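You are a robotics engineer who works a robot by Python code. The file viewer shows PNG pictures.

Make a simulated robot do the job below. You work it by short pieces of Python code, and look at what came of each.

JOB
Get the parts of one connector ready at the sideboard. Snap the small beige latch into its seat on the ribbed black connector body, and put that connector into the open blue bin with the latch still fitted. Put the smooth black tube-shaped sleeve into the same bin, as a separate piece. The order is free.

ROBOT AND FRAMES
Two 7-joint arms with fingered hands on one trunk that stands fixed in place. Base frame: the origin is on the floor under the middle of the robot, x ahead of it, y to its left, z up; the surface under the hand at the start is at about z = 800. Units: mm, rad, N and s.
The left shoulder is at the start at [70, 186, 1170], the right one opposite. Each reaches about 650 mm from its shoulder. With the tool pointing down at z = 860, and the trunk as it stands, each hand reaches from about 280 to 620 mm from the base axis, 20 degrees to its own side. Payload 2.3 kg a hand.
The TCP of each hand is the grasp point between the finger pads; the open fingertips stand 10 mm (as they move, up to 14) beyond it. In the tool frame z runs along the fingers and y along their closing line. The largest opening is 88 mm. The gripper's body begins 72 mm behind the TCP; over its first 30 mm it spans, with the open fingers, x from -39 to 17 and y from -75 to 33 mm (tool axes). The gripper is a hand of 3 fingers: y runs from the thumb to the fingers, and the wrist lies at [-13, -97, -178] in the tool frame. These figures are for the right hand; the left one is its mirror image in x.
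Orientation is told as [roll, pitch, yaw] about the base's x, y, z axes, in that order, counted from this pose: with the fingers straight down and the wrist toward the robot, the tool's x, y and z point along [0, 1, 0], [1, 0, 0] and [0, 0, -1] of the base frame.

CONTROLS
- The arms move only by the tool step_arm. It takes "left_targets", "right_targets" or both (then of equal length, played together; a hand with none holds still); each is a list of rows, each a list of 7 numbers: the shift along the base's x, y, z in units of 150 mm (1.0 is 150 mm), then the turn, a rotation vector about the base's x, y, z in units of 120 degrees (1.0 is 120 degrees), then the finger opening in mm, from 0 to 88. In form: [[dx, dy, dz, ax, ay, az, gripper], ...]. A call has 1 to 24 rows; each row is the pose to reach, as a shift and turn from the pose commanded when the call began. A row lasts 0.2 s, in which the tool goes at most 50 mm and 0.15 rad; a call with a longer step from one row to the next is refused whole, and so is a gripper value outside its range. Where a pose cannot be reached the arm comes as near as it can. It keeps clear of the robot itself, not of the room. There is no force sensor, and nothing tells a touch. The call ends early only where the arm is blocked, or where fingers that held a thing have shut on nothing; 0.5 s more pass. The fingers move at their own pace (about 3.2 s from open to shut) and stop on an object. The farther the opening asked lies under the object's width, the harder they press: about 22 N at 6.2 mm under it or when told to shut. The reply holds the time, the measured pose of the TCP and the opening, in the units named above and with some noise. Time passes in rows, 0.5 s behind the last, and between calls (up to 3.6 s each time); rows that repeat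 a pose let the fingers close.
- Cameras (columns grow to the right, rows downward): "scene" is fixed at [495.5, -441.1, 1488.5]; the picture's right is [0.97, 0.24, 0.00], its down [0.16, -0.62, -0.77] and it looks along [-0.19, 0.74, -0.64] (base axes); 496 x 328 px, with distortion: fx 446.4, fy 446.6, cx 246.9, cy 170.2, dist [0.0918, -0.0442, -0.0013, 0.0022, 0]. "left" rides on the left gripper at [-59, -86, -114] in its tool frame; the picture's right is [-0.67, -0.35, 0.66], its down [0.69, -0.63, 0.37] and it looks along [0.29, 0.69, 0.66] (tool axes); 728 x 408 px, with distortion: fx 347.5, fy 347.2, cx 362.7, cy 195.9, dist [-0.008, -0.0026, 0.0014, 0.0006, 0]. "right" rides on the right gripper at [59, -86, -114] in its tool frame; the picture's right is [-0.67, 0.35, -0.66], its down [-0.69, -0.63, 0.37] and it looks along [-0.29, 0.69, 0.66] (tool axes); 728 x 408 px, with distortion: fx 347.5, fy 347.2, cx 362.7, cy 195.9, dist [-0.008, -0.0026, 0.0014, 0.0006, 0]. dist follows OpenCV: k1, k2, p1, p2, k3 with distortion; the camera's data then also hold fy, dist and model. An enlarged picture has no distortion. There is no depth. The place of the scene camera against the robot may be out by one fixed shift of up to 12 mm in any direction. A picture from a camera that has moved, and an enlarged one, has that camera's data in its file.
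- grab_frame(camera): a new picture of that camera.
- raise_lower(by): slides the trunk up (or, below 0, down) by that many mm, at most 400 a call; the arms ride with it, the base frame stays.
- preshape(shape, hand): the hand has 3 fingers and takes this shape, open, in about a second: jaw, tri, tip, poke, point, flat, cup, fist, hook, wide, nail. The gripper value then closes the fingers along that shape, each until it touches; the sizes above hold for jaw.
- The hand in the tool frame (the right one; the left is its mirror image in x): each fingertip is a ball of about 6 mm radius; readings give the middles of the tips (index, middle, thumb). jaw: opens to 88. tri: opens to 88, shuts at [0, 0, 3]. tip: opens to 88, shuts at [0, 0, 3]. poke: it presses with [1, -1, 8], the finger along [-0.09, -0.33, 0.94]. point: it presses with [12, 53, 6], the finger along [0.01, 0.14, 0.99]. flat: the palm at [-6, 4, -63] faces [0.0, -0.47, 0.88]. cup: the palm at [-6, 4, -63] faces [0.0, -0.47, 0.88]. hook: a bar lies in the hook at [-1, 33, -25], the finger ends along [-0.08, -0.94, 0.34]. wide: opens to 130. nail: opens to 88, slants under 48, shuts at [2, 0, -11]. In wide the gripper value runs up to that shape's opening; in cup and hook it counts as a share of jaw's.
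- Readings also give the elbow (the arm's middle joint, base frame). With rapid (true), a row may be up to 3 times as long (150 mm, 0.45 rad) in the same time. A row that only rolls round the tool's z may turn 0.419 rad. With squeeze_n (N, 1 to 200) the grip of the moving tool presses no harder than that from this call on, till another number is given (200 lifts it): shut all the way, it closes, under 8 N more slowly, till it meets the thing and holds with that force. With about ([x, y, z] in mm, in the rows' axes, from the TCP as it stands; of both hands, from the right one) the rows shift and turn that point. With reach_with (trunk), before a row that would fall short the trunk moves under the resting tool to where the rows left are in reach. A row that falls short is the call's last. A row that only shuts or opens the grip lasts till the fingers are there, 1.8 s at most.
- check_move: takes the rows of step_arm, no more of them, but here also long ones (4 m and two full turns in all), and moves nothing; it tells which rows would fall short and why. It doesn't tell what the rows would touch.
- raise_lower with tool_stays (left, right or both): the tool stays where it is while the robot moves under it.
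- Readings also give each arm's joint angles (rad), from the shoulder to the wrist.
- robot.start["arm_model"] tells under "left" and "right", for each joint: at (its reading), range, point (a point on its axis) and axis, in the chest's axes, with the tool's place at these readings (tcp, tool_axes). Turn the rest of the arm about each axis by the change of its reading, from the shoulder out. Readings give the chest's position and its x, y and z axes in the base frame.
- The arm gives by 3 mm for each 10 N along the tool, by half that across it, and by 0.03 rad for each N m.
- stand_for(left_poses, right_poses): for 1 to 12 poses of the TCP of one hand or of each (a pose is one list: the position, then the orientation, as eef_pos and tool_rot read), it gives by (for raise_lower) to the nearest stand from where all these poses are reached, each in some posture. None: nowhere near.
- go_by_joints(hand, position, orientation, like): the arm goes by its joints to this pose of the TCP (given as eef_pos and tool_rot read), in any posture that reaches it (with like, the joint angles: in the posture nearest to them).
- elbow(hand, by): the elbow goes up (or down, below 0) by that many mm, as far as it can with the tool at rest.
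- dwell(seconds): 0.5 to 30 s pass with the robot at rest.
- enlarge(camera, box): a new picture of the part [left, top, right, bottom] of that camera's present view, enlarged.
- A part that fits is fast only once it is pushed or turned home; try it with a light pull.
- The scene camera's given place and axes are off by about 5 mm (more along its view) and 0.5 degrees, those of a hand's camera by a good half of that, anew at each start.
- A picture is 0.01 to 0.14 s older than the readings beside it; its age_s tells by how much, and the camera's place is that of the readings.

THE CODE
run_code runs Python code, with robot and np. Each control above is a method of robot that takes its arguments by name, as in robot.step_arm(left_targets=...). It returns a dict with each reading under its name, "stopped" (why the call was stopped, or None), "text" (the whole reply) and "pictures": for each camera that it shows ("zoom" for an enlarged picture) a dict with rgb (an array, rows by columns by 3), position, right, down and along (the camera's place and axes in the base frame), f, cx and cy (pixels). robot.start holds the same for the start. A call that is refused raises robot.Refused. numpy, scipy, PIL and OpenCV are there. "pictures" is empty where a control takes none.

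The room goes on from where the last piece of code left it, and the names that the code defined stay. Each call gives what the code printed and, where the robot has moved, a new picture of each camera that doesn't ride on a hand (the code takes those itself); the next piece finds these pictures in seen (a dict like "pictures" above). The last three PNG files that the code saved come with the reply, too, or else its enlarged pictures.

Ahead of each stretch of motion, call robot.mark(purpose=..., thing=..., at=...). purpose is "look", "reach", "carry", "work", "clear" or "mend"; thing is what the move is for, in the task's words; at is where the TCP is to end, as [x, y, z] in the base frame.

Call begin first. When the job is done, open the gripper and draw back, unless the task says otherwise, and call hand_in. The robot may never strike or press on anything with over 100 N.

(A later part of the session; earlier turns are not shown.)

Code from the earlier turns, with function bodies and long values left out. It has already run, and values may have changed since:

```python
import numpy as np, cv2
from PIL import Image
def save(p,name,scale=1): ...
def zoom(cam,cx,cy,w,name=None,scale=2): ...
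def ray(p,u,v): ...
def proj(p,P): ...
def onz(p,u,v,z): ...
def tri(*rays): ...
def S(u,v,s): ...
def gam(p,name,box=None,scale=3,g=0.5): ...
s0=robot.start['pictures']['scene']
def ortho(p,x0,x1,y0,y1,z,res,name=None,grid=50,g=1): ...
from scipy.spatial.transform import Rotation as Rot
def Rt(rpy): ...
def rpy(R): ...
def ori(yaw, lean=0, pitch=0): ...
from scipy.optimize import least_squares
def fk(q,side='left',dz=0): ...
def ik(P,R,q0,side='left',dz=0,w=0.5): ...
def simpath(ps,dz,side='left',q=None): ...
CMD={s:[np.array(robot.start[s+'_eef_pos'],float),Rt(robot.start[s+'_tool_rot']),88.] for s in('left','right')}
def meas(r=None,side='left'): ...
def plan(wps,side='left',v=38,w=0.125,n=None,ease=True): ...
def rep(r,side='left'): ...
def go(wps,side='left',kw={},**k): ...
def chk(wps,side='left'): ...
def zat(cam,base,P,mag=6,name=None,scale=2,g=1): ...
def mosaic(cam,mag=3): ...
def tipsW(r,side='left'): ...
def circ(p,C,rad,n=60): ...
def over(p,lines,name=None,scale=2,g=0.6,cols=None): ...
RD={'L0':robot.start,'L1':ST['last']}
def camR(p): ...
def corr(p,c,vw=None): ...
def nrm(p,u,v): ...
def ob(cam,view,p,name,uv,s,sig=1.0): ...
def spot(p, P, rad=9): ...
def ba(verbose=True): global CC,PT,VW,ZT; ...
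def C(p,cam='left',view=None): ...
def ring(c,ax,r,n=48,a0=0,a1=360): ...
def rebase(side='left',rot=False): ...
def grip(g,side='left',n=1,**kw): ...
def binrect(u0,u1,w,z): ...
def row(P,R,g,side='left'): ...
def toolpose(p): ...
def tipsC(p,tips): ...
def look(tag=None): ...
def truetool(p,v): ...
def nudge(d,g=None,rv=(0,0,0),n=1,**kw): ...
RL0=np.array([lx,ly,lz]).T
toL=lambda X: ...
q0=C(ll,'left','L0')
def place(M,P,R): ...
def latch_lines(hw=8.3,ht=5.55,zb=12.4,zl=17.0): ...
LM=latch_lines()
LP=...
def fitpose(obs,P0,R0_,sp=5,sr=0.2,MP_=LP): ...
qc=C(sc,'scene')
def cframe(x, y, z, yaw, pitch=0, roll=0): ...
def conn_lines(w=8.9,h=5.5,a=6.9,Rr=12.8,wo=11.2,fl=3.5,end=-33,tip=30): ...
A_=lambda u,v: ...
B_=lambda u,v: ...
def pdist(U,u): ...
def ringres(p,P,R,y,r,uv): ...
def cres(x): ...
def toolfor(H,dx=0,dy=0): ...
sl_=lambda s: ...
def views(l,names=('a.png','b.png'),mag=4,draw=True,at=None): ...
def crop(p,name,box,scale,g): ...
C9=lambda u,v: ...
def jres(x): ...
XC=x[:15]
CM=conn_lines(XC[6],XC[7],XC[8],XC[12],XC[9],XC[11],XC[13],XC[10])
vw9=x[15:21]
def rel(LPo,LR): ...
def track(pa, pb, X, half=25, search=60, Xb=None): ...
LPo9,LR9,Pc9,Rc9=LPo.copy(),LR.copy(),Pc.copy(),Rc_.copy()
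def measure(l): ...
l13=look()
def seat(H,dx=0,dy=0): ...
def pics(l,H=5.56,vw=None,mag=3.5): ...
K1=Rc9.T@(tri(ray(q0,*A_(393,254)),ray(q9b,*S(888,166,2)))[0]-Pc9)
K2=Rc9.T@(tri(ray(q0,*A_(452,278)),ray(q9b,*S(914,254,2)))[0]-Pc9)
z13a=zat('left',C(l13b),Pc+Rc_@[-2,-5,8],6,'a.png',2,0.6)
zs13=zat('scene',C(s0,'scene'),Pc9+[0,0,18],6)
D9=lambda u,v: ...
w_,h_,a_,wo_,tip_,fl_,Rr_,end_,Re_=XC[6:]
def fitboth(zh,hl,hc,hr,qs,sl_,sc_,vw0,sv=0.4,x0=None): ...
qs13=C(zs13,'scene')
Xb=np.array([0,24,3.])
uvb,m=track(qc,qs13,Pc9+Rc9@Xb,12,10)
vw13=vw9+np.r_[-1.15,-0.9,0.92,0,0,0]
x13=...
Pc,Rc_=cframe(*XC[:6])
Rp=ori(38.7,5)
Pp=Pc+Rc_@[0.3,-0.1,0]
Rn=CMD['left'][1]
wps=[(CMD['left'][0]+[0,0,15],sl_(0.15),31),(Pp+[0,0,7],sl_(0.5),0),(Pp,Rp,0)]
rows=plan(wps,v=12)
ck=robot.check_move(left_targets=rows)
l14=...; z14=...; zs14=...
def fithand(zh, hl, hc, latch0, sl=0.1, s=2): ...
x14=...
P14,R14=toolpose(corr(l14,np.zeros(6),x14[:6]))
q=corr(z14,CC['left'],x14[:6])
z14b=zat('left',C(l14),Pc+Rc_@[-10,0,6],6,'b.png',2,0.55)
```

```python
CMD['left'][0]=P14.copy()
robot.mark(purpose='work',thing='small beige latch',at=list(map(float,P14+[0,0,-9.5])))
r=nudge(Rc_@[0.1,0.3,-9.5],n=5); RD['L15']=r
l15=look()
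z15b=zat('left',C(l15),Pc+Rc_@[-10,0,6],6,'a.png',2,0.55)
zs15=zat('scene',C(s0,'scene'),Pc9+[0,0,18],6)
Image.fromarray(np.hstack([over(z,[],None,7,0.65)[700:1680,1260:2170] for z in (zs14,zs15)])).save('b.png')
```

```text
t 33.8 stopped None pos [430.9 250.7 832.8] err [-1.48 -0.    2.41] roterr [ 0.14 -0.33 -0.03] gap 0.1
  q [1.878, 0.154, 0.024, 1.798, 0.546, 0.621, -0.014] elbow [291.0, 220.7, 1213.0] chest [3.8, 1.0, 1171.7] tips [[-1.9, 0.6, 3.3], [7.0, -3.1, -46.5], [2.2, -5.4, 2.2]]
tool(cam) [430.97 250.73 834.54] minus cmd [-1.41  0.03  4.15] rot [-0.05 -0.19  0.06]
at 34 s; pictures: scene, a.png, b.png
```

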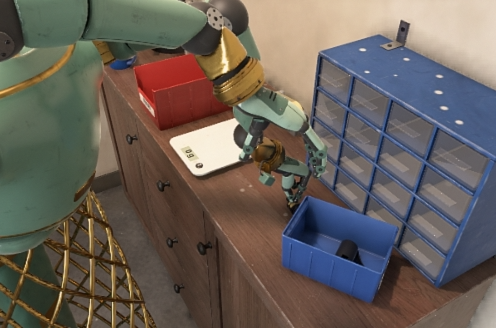

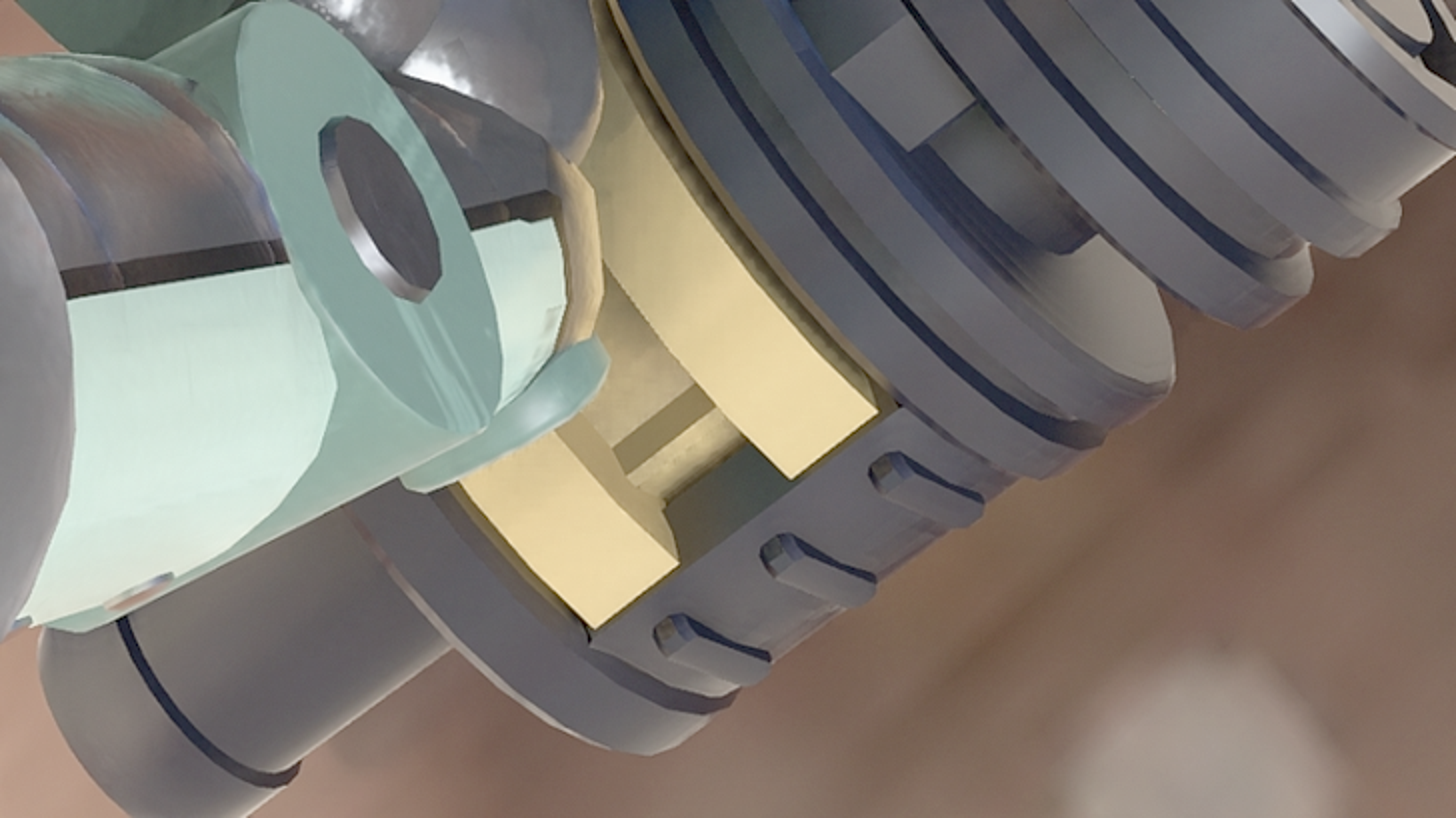

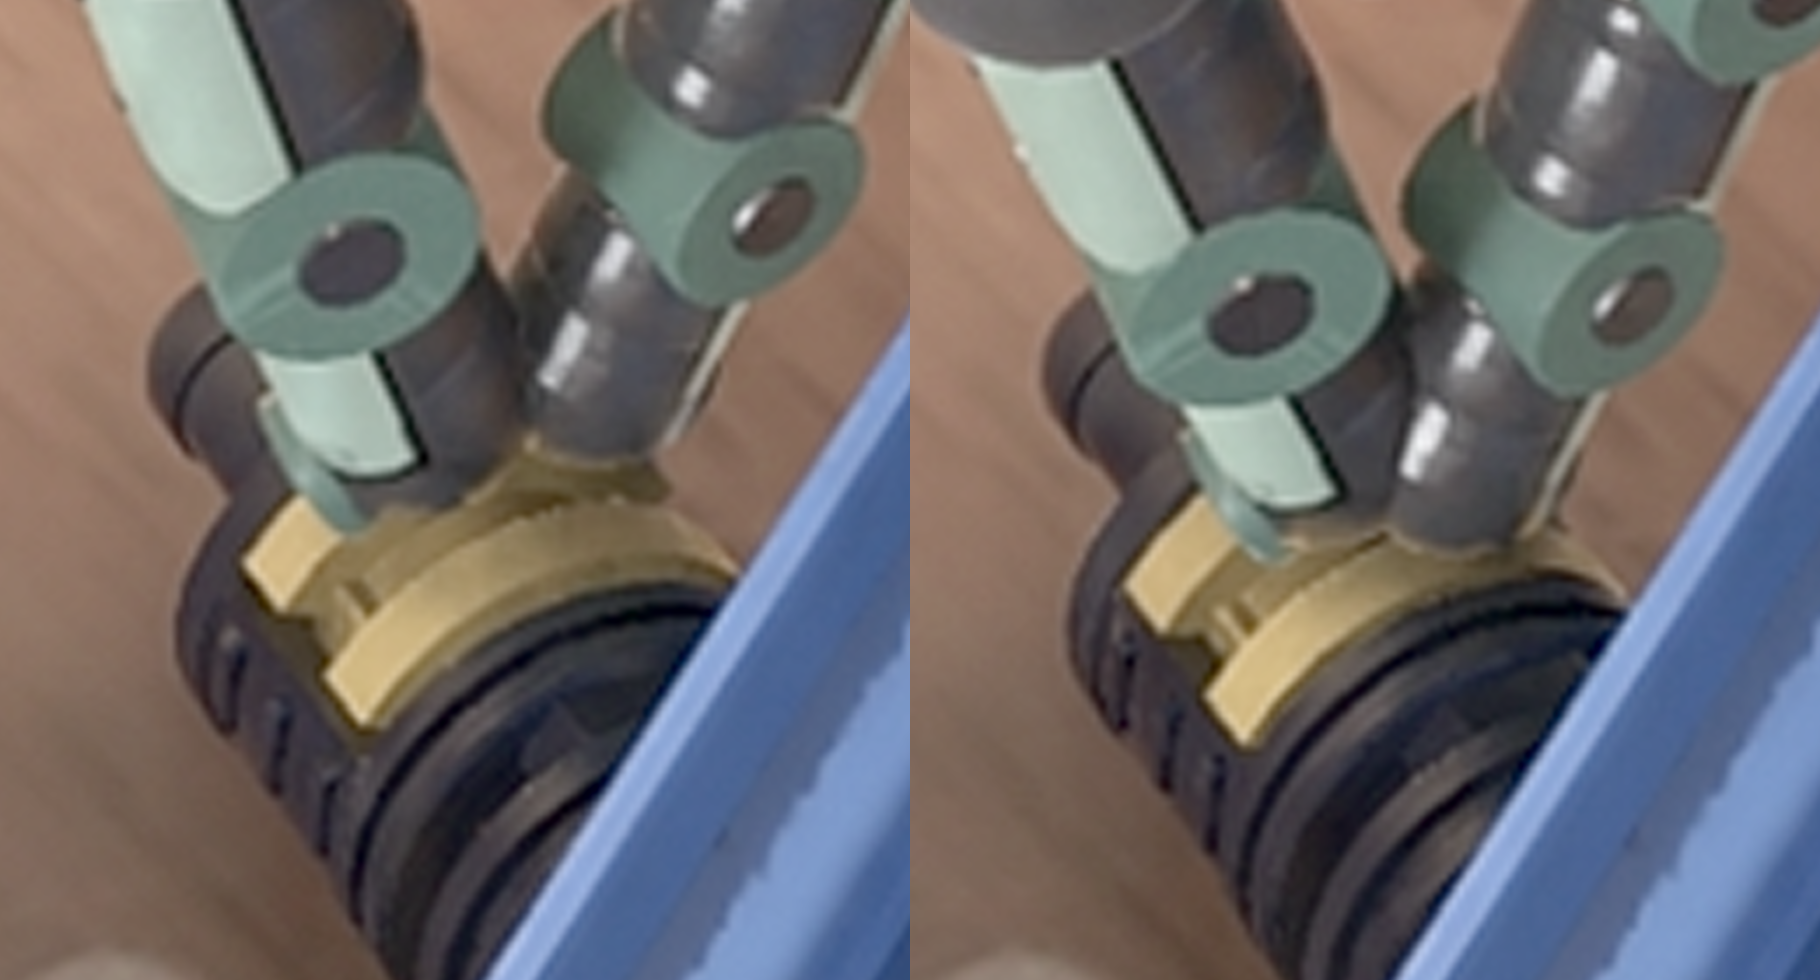

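```python
q14s=C(zs14,'scene'); q15s=C(zs15,'scene')
Xb=np.array([-3,24,3.]); uvb,m=track(q14s,q15s,Pc+Rc_@Xb,7,10); print(uvb-proj(q15s,Pc+Rc_@Xb)[0],m)
Xr=np.array([-12.5,-2,0.]); uvr,m=track(q14s,q15s,Pc+Rc_@Xr,8,10); print(uvr-proj(q15s,Pc+Rc_@Xr)[0],m)
E7=lambda u,v,o=0:((u-o+1260+.5)/7-.5,(v+700+.5)/7-.5)
x14b=fitboth(z14b,{'capL':(598,553),'capL1':(680,489),'capL2':(791,409),'capL3':(876,344)},[((-wo_,a_,h_),(620,582)),((-wo_,-a_,h_),(922,353))],[],
  q14s,{'capL':E7(243,566),'capL1':E7(283,617),'capL2':E7(324,679),'capL3':E7(365,729)},[(Xb,proj(q14s,Pc+Rc_@Xb)[0]),(Xr,proj(q14s,Pc+Rc_@Xr)[0])],np.zeros(6),1.0)
x15=fitboth(z15b,{'capL':(594,629),'capL1':(680,562),'capL2':(793,479),'capL3':(879,411)},[((-wo_,a_,h_),(591,642)),((-wo_,-a_,h_),(900,407))],[],
  q15s,{'capL':E7(1123,585,910),'capL1':E7(1162,636,910),'capL2':E7(1203,697,910),'capL3':E7(1244,748,910)},[(Xb,uvb),(Xr,uvr)],np.zeros(6),1.0)
z15=zat('left',C(l15),Pc+Rc_@[0,-3,12],4,'a.png',2,0.65)
```

```text
[3.07 8.02] 0.79705447
[-9.59 -8.88] 0.78897196
conn [431.85 249.77  38.61  -0.07] cam [ 0.41 -0.16  0.82] latch in seat [0.79 0.24 6.43] [ 0.97 -0.    0.08]
[ 0.4 -0.4  0.2  0.5 -0.  -0.4 -0.5  0.3 -1.1  0.8  0.9 -0.8  0.4 -0.1
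 -0.9 -0.7  1.   0.3 -0.5  0.2  0.1 -0.3 -0.1  0.4  0.4 -0.2  0.8  0.1
 -0.1  0.   0.3 -0.   0. ]
conn [428.02 241.59  29.61  36.48] cam [ 2.29 -2.42  1.58] latch in seat [1.72 2.14 3.63] [-5.19 -0.    6.4 ]
[  1.4   0.7   0.7   1.9   0.8   0.9   1.    1.9  -9.1 -10.6   5.2   4.7
   3.2  -1.5   2.   -2.3   3.6  -1.3   1.9  -1.9  -6.6  -5.6  -0.8   9.5
   2.3  -2.4   1.6   0.8   0.3  -3.2  -1.8  -0.    2.2]
at 34 s; pictures: a.png
```

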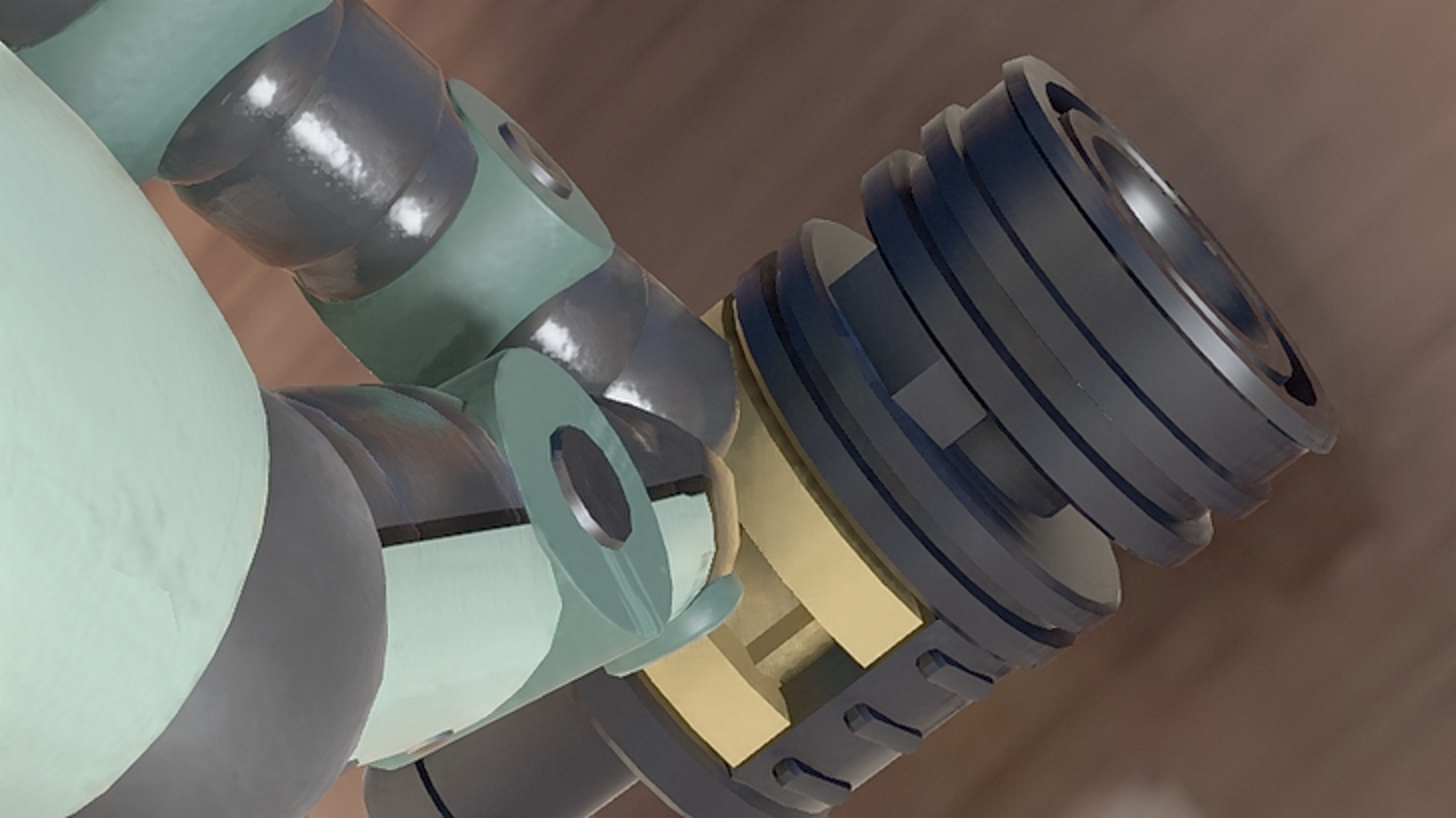

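```python
x15=fitboth(z15b,{'capL':(594,629),'capL1':(680,562),'capL2':(793,479),'capL3':(879,411)},[((-wo_,a_,h_),(591,642)),((-wo_,-a_,h_),(900,407))],[],
  q15s,{'capL':E7(1123,585,910),'capL1':E7(1162,636,910),'capL2':E7(1203,697,910),'capL3':E7(1244,748,910)},[(Xb,proj(q15s,Pc+Rc_@Xb)[0]+[-2.4,1.0]),(Xr,proj(q15s,Pc+Rc_@Xr)[0]+[-2.5,0.8])],np.zeros(6),1.0)
```

```text
conn [431.06 249.03  38.57   0.24] cam [ 1.6  -1.29  0.48] latch in seat [-0.36 -0.38  6.54] [0.6  0.   0.32]
[ 0.6 -0.6 -0.2  0.6 -0.1 -0.5 -0.1  0.4 -1.1  0.7  1.1 -0.9  0.1 -0.
 -0.9 -0.7  1.1  0.5 -0.3 -0.   0.1 -0.6 -0.2  0.5  1.6 -1.3  0.5 -0.2
 -0.4 -0.3  0.2  0.   0.1]
at 34 s; pictures: none, as the robot has not moved
```

```python
G5=lambda u,v:((u+.5)/5-.5+490,(v+.5)/5-.5+120)
def f(x):
    y,zc,ri,ro,gx,gz=x; e=[]
    def hit(uv):
        o,d=ray(q0,*G5(*uv)); o=toL(o); d=RL0.T@d; return o+d*(y-o[1])/d[1]
    for uv in ((402,445),(440,400),(500,372),(560,358),(620,364),(670,385),(700,420),(712,460)):
        X=hit(uv); e.append(np.hypot(X[0],X[2]-zc)-ri)
    e+=[hit((400,448))[0]-gx,hit((398,550))[0]+gx,ro-6,gz]
    return e
s=least_squares(f,[-1.5,6,4.5,6,1.5,0]); print(s.x,np.round(s.fun,2))
```

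```text
[-1.73  4.62  4.94  6.    2.12  0.  ] [-0.09  0.08 -0.02  0.07  0.01  0.01 -0.05 -0.01 -0.04 -0.04  0.    0.  ]
at 34 s; pictures: none, as the robot has not moved
```

```python
XC[0],XC[1],XC[3],XC[5]=x15[:4]; Pc,Rc_=cframe(*XC[:6])
robot.mark(purpose='work',thing='small beige latch',at=list(map(float,CMD['left'][0]+[0,0,-4])))
r=nudge(Rc_@[0.4,0,-4],n=3); RD['L16']=r
l16=look()
z16b=zat('left',C(l16),Pc+Rc_@[-10,0,6],6,'a.png',2,0.55)
zs16=zat('scene',C(s0,'scene'),Pc9+[0,0,18],6)
Image.fromarray(np.hstack([over(z,[],None,7,0.65)[700:1680,1260:2170] for z in (zs15,zs16)])).save('b.png')
```

```text
t 35.0 stopped None pos [430.6 249.8 827.8] err [-2.09 -1.14  1.42] roterr [-0.01 -0.15 -0.08] gap 0.1
  q [1.861, 0.152, 0.028, 1.789, 0.543, 0.628, -0.01] elbow [293.7, 217.0, 1216.4] chest [4.3, 0.0, 1170.7] tips [[-3.7, -8.2, -0.5], [7.3, -1.9, -45.3], [5.2, 3.7, 0.6]]
tool(cam) [430.16 248.69 828.32] minus cmd [-2.52 -2.25  1.94] rot [ 0.02  0.   -0.06]
at 35 s; pictures: scene, a.png, b.png
```

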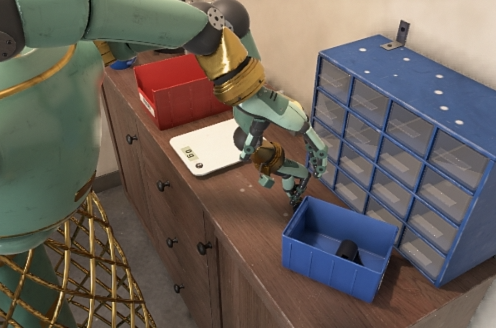

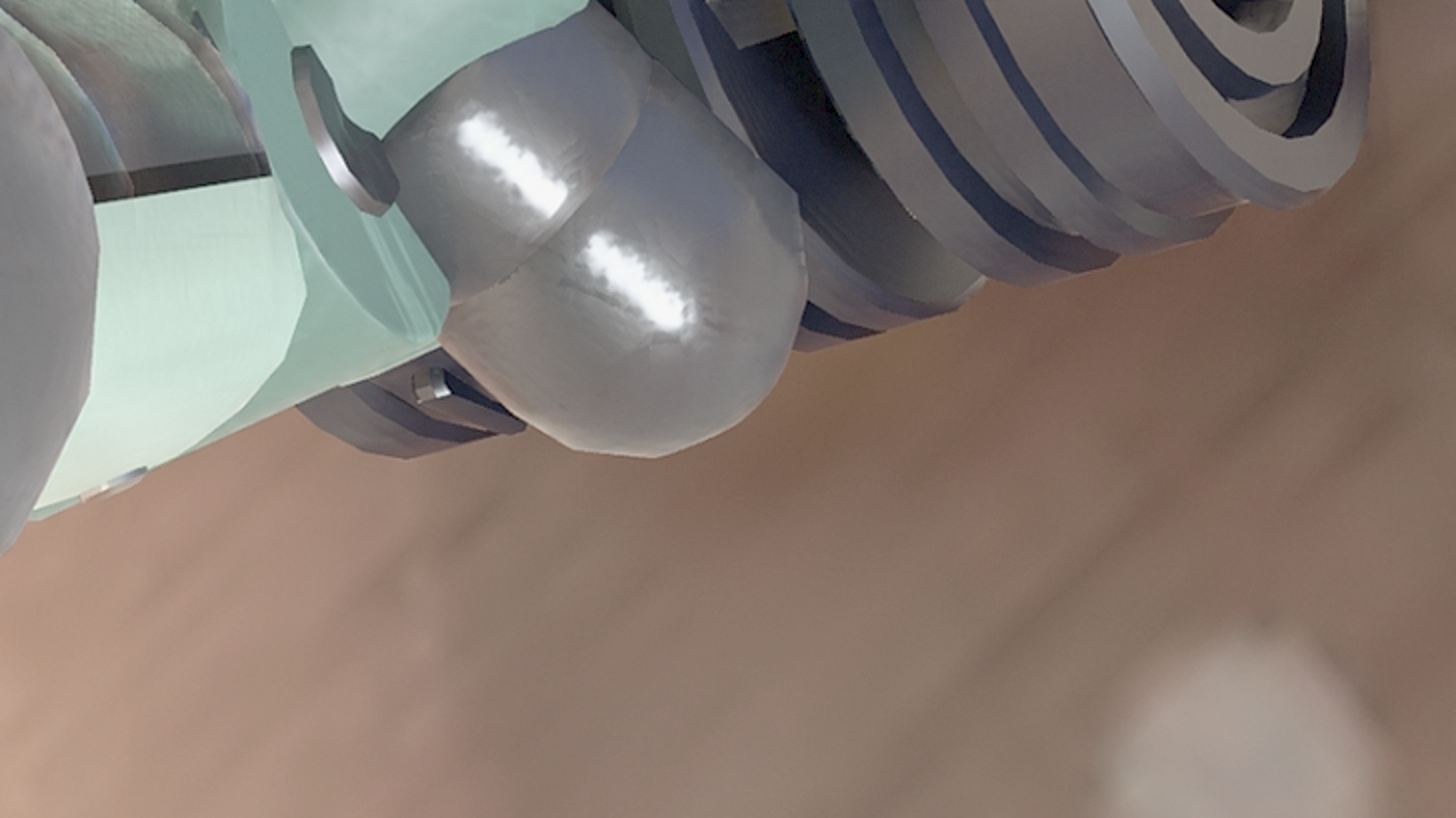

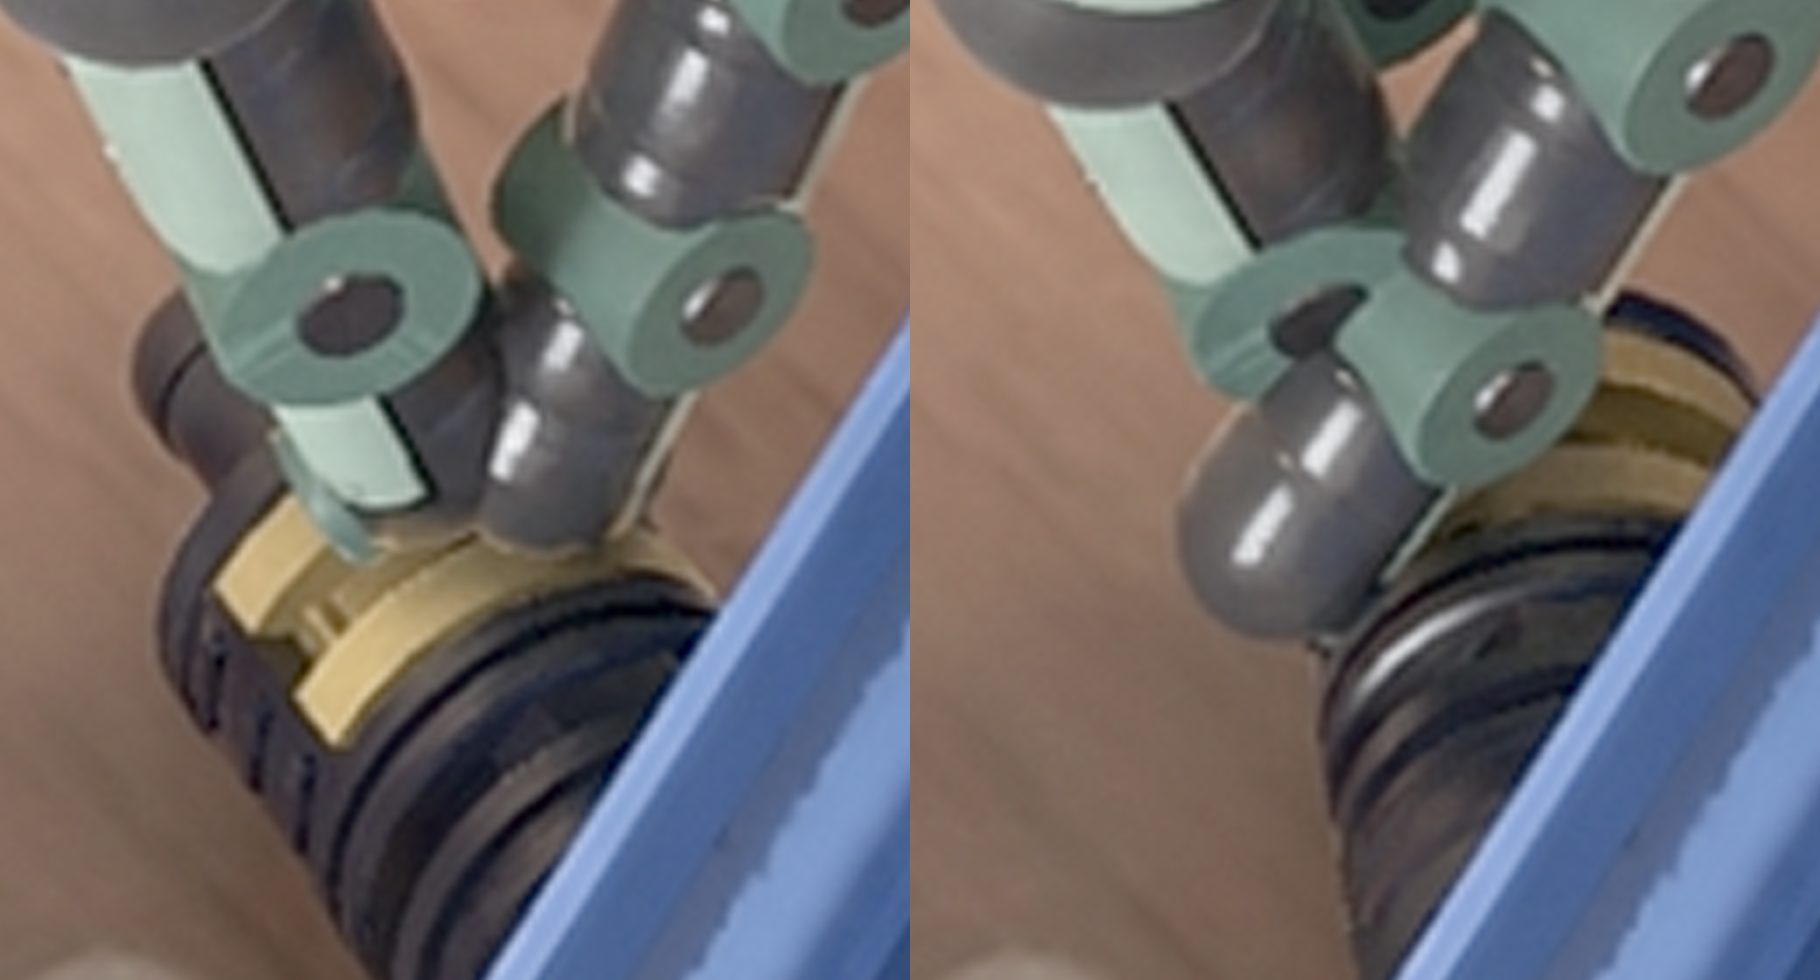

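```python
l16=look()
z16=zat('left',C(l16),Pc+Rc_@[5,-3,12],2.5,'a.png',2,0.6)
zs16=zat('scene',C(s0,'scene'),Pc9+[0,0,18],5,'b.png',2.5,0.7)
```

```text
tool(cam) [430.16 248.69 828.32] minus cmd [-2.52 -2.25  1.94] rot [ 0.02  0.   -0.06]
at 35 s; pictures: a.png, b.png
```

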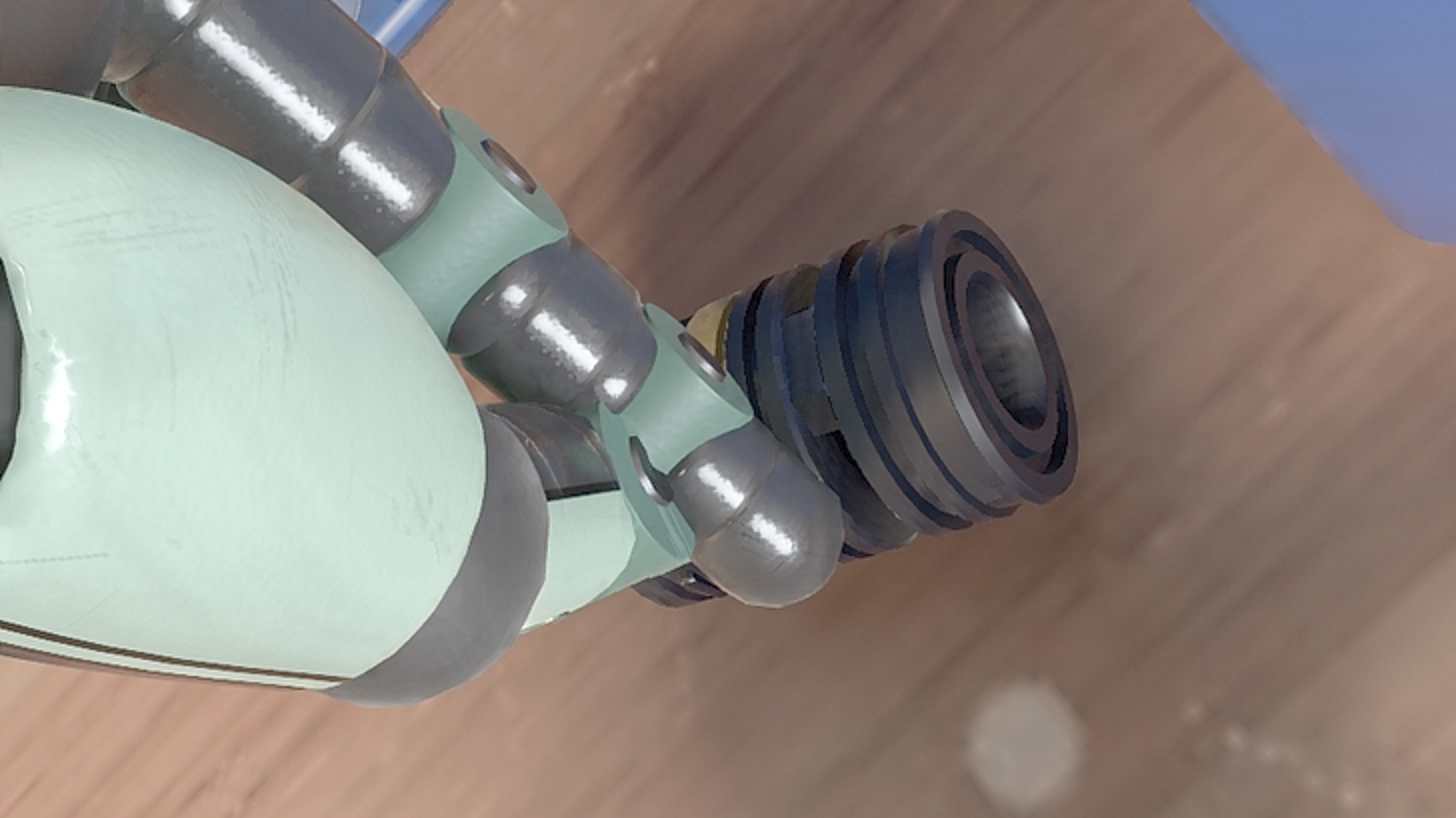

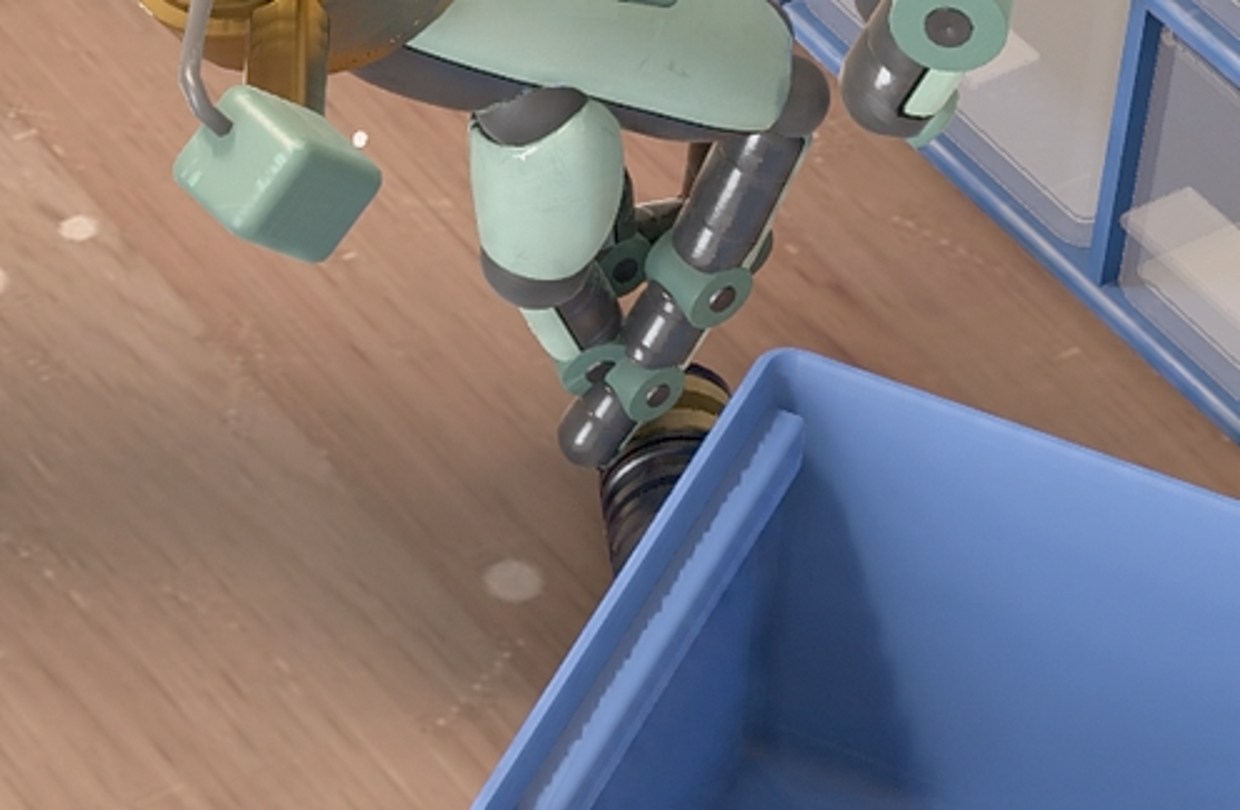

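```python
P0=CMD['left'][0].copy()
robot.mark(purpose='mend',thing='ribbed black connector body',at=list(map(float,P0+[0,0,22])))
rows=[row(P0+[0,0,dz],Rp,g) for dz,g in((2,0),(5,0),(9,0),(14,0),(19,20),(22,36))]
r=robot.step_arm(left_targets=rows); CMD['left']=[P0+[0,0,22],Rp,36.]; rep(r); RD['L17']=r
```

```text
t 36.8 stopped None pos [430.2 250.8 847.7] err [-2.49 -0.14 -0.68] roterr [-0.08 -0.06 -0.08] gap 30.3
  q [1.951, 0.147, 0.012, 1.857, 0.56, 0.607, -0.023] elbow [289.7, 217.3, 1235.8] chest [6.0, 2.3, 1171.3] tips [[-4.1, 23.8, 2.5], [7.2, -4.1, -38.5], [2.3, -23.8, 2.8]]
at 37 s; pictures: scene
```

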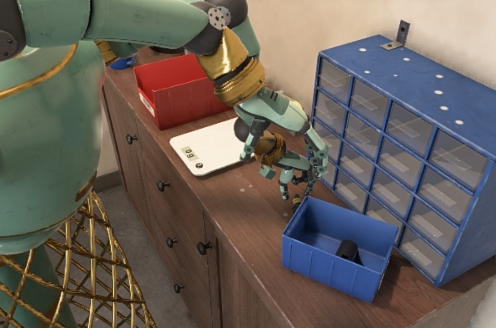

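```python
l17=look()
z17=zat('left',C(l17),Pc+Rc_@[7,-3,6],3.5,'a.png',2,0.6)
zs17=zat('scene',C(s0,'scene'),Pc9+[0,0,18],6); crop(zs17,'b.png',(200,110,340,250),8,0.6)
```

```text
tool(cam) [431.75 251.38 848.84] minus cmd [-0.94  0.44  0.45] rot [-0.06  0.1   0.01]
at 37 s; pictures: a.png, b.png
```

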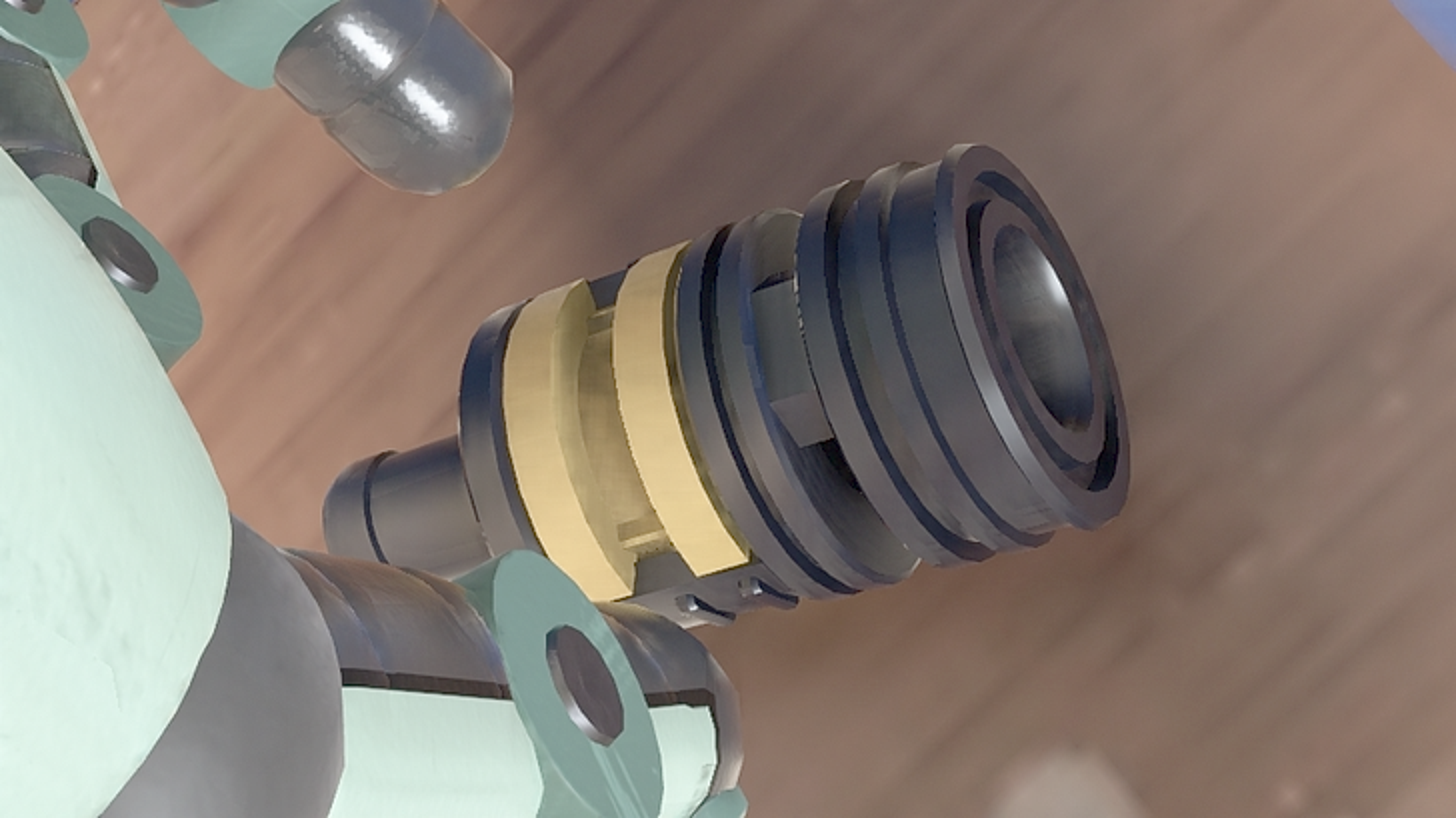

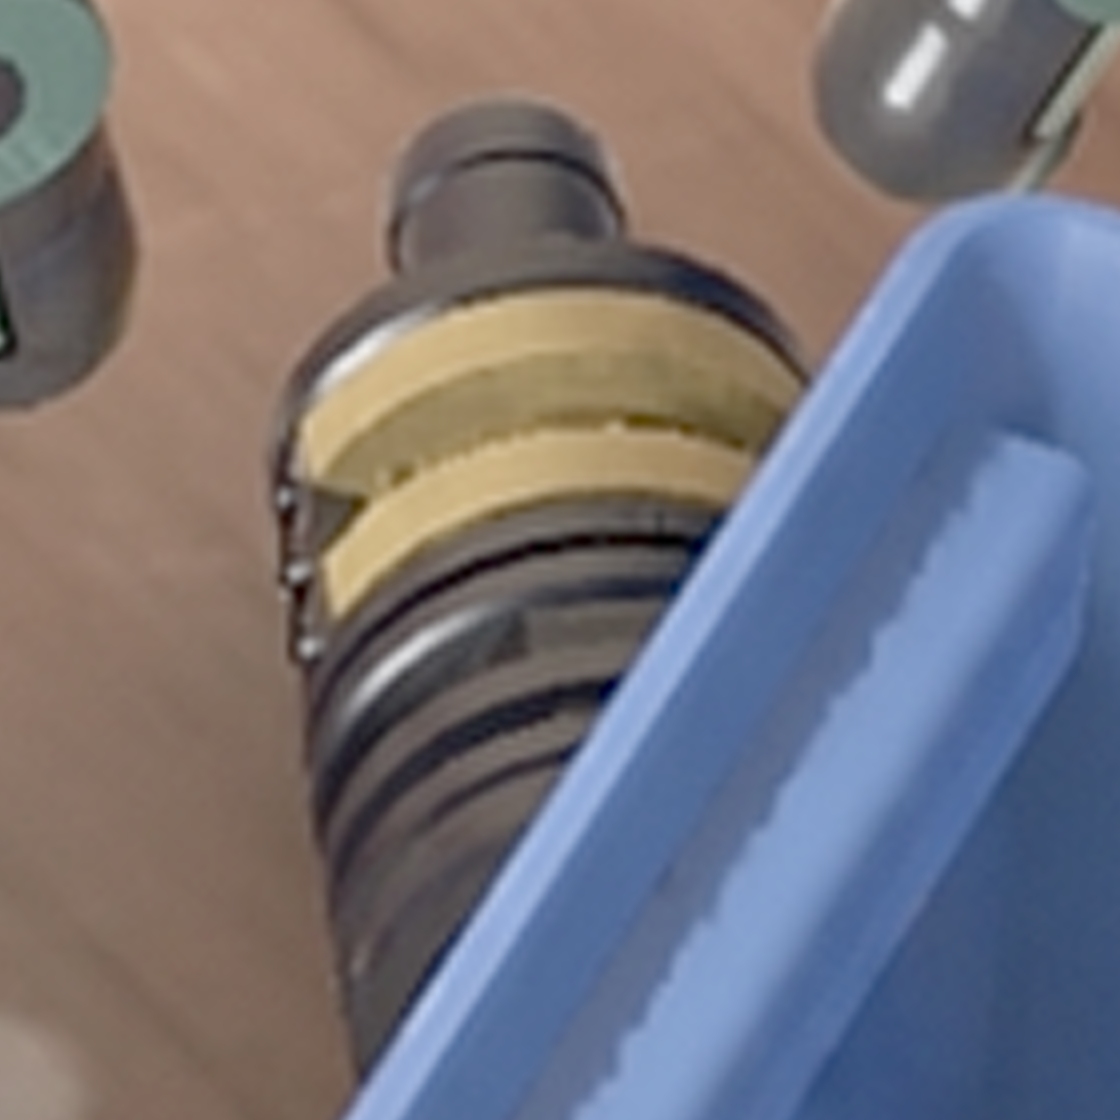

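```python
z17a=zat('left',C(l17),Pc+Rc_@[8,-5,6],6,'a.png',2,0.55)
```

```text
at 37 s; pictures: a.png
```

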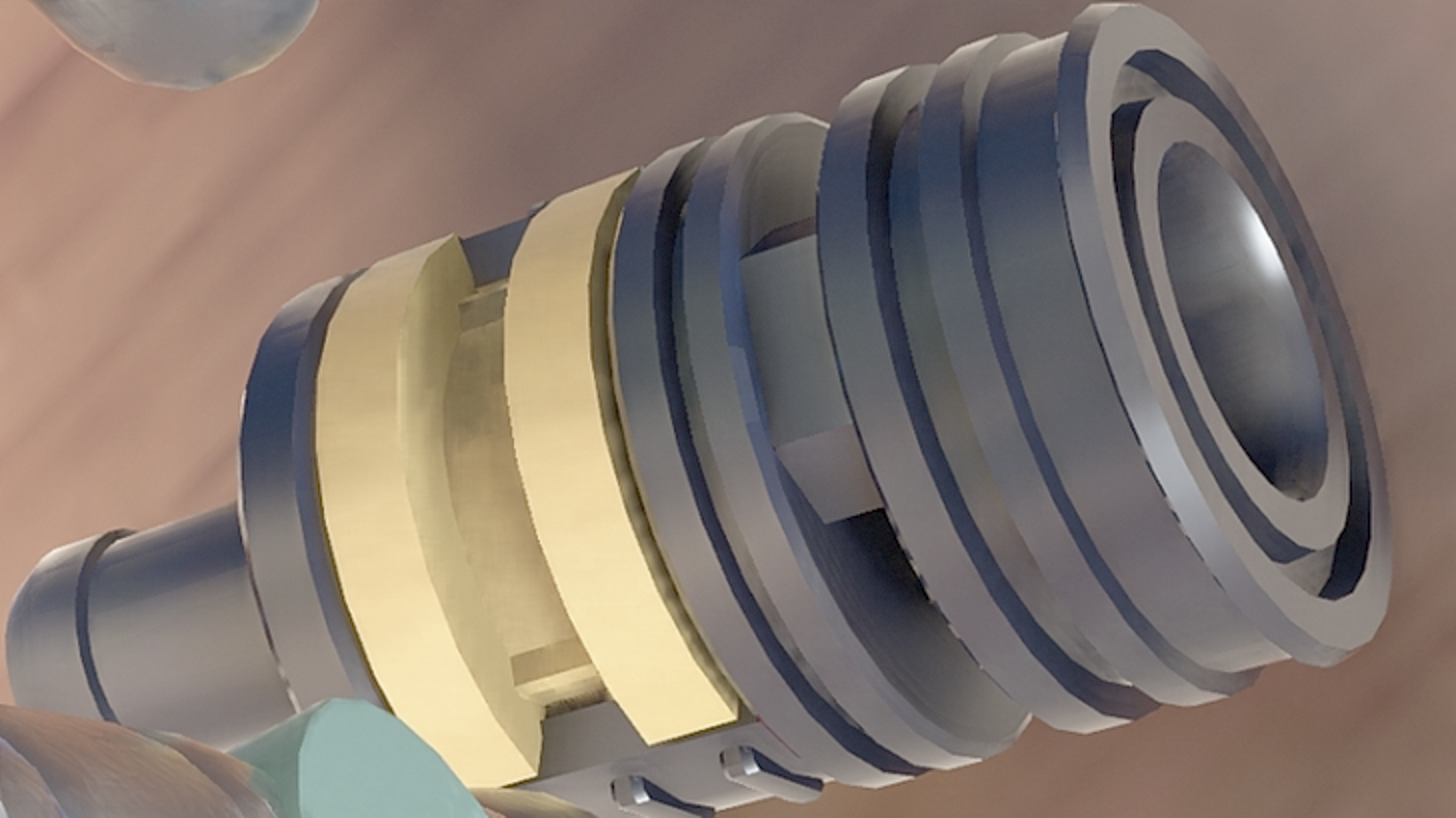

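```python
q17s=C(zs17,'scene'); F8=lambda u,v:((u+.5)/8-.5+200,(v+.5)/8-.5+110)
# facet's near corners and rib top, from the earlier views
Pk,Rk=cframe(x14b[0],x14b[1],XC[2],x14b[2],0,x14b[3]); qk=corr(z14b,CC['left'],x14b[4:10])
def hitz(q,uv,z,P,R):
    o,d=ray(q,*S(*uv,2)); o=R.T@(o-P); d=R.T@d; return o+d*(z-o[2])/d[2]
K3=hitz(qk,(858,29),K1[2],Pk,Rk); K4=hitz(qk,(930,104),K2[2],Pk,Rk); print(K3,K4)
XC[0],XC[1],XC[3]=439,254,20; Pc,Rc_=cframe(*XC[:6])
x17=fitboth(z17a,{'capL1':(536,777),'capL2':(650,745),'capL3':(738,719),'capR1':(456,233),'capR3':(641,166)},[((-wo_,-a_,h_),(754,716)),(K3,(778,450)),(K4,(824,523)),((0,end_-.5,0),(1241,322))],
  [(end_-.5,Re_-.4,[(1340,290),(1210,55),(1087,60),(1100,250),(1190,480),(1290,630)]),(-a_-.2,Rr_-.2,[(616,280),(628,420),(683,600)])],
  q17s,{'capL':F8(301,432),'capL1':F8(312,484),'capL2':F8(325,565),'capL3':F8(335,618)},[],np.zeros(6),1.0)
XC[0],XC[1],XC[3],XC[5]=x17[:4]; Pc,Rc_=cframe(*XC[:6])
W=place(LM,Pc+Rc_@x17[10:13],Rc_@Rot.from_rotvec(x17[13:16]).as_matrix()@np.diag([1,-1,-1.])); W2=place(CM,Pc,Rc_); cols=[(255,0,0)]*len(W)+[(0,255,0)]*len(W2)
over(corr(z17a,CC['left'],x17[4:10]),W+W2,'a.png',2,0.6,cols); Image.fromarray(over(q17s,W+W2,None,8,0.6,cols)[880:2000,1600:2720]).save('b.png')
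P17,R17=toolpose(corr(l17,np.zeros(6),x17[4:10])); print(P17,CMD['left'][0])
zt=zat('left',C(l17),P17,2.5); q=corr(zt,CC['left'],x17[4:10])
over(q,[circ(q,P17+R17@t,6) for t in ([0,23.8,2.6],[0,-24.3,2.6],[-4.1,23.8,2.6],[2.3,-24.3,2.6])],'c.png',2,0.7,[(255,0,0)]*2+[(0,255,0)]*2)
```

```text
[ -3.62 -13.28  11.77] [ -5.9  -13.26   8.53]
conn [439.41 258.5   15.36  -5.5 ] cam [ 1.04 -0.32 -0.17] latch in seat [-0.57 -0.75  6.56] [-1.06  1.96  1.51]
[ 0.8 -0.4  0.  -0.2 -0.6  0.4  0.4 -0.2 -0.5  0.2  0.8 -0.6 -1.4  0.1
 -0.4  0.3  0.2 -0.1 -2.  -0.7 -2.4 -2.2 -0.2 -0.8  0.8  0.9 -0.1  0.1
 -1.  -0.2  0.4 -0.1 -0.5 -0.   0.9  1.  -0.3 -0.2  0.4 -0.2 -0.2 -0.4
  0.7  0.5]
[432.87 251.14 848.74] [432.69 250.94 848.38]
at 37 s; pictures: a.png, b.png, c.png
```

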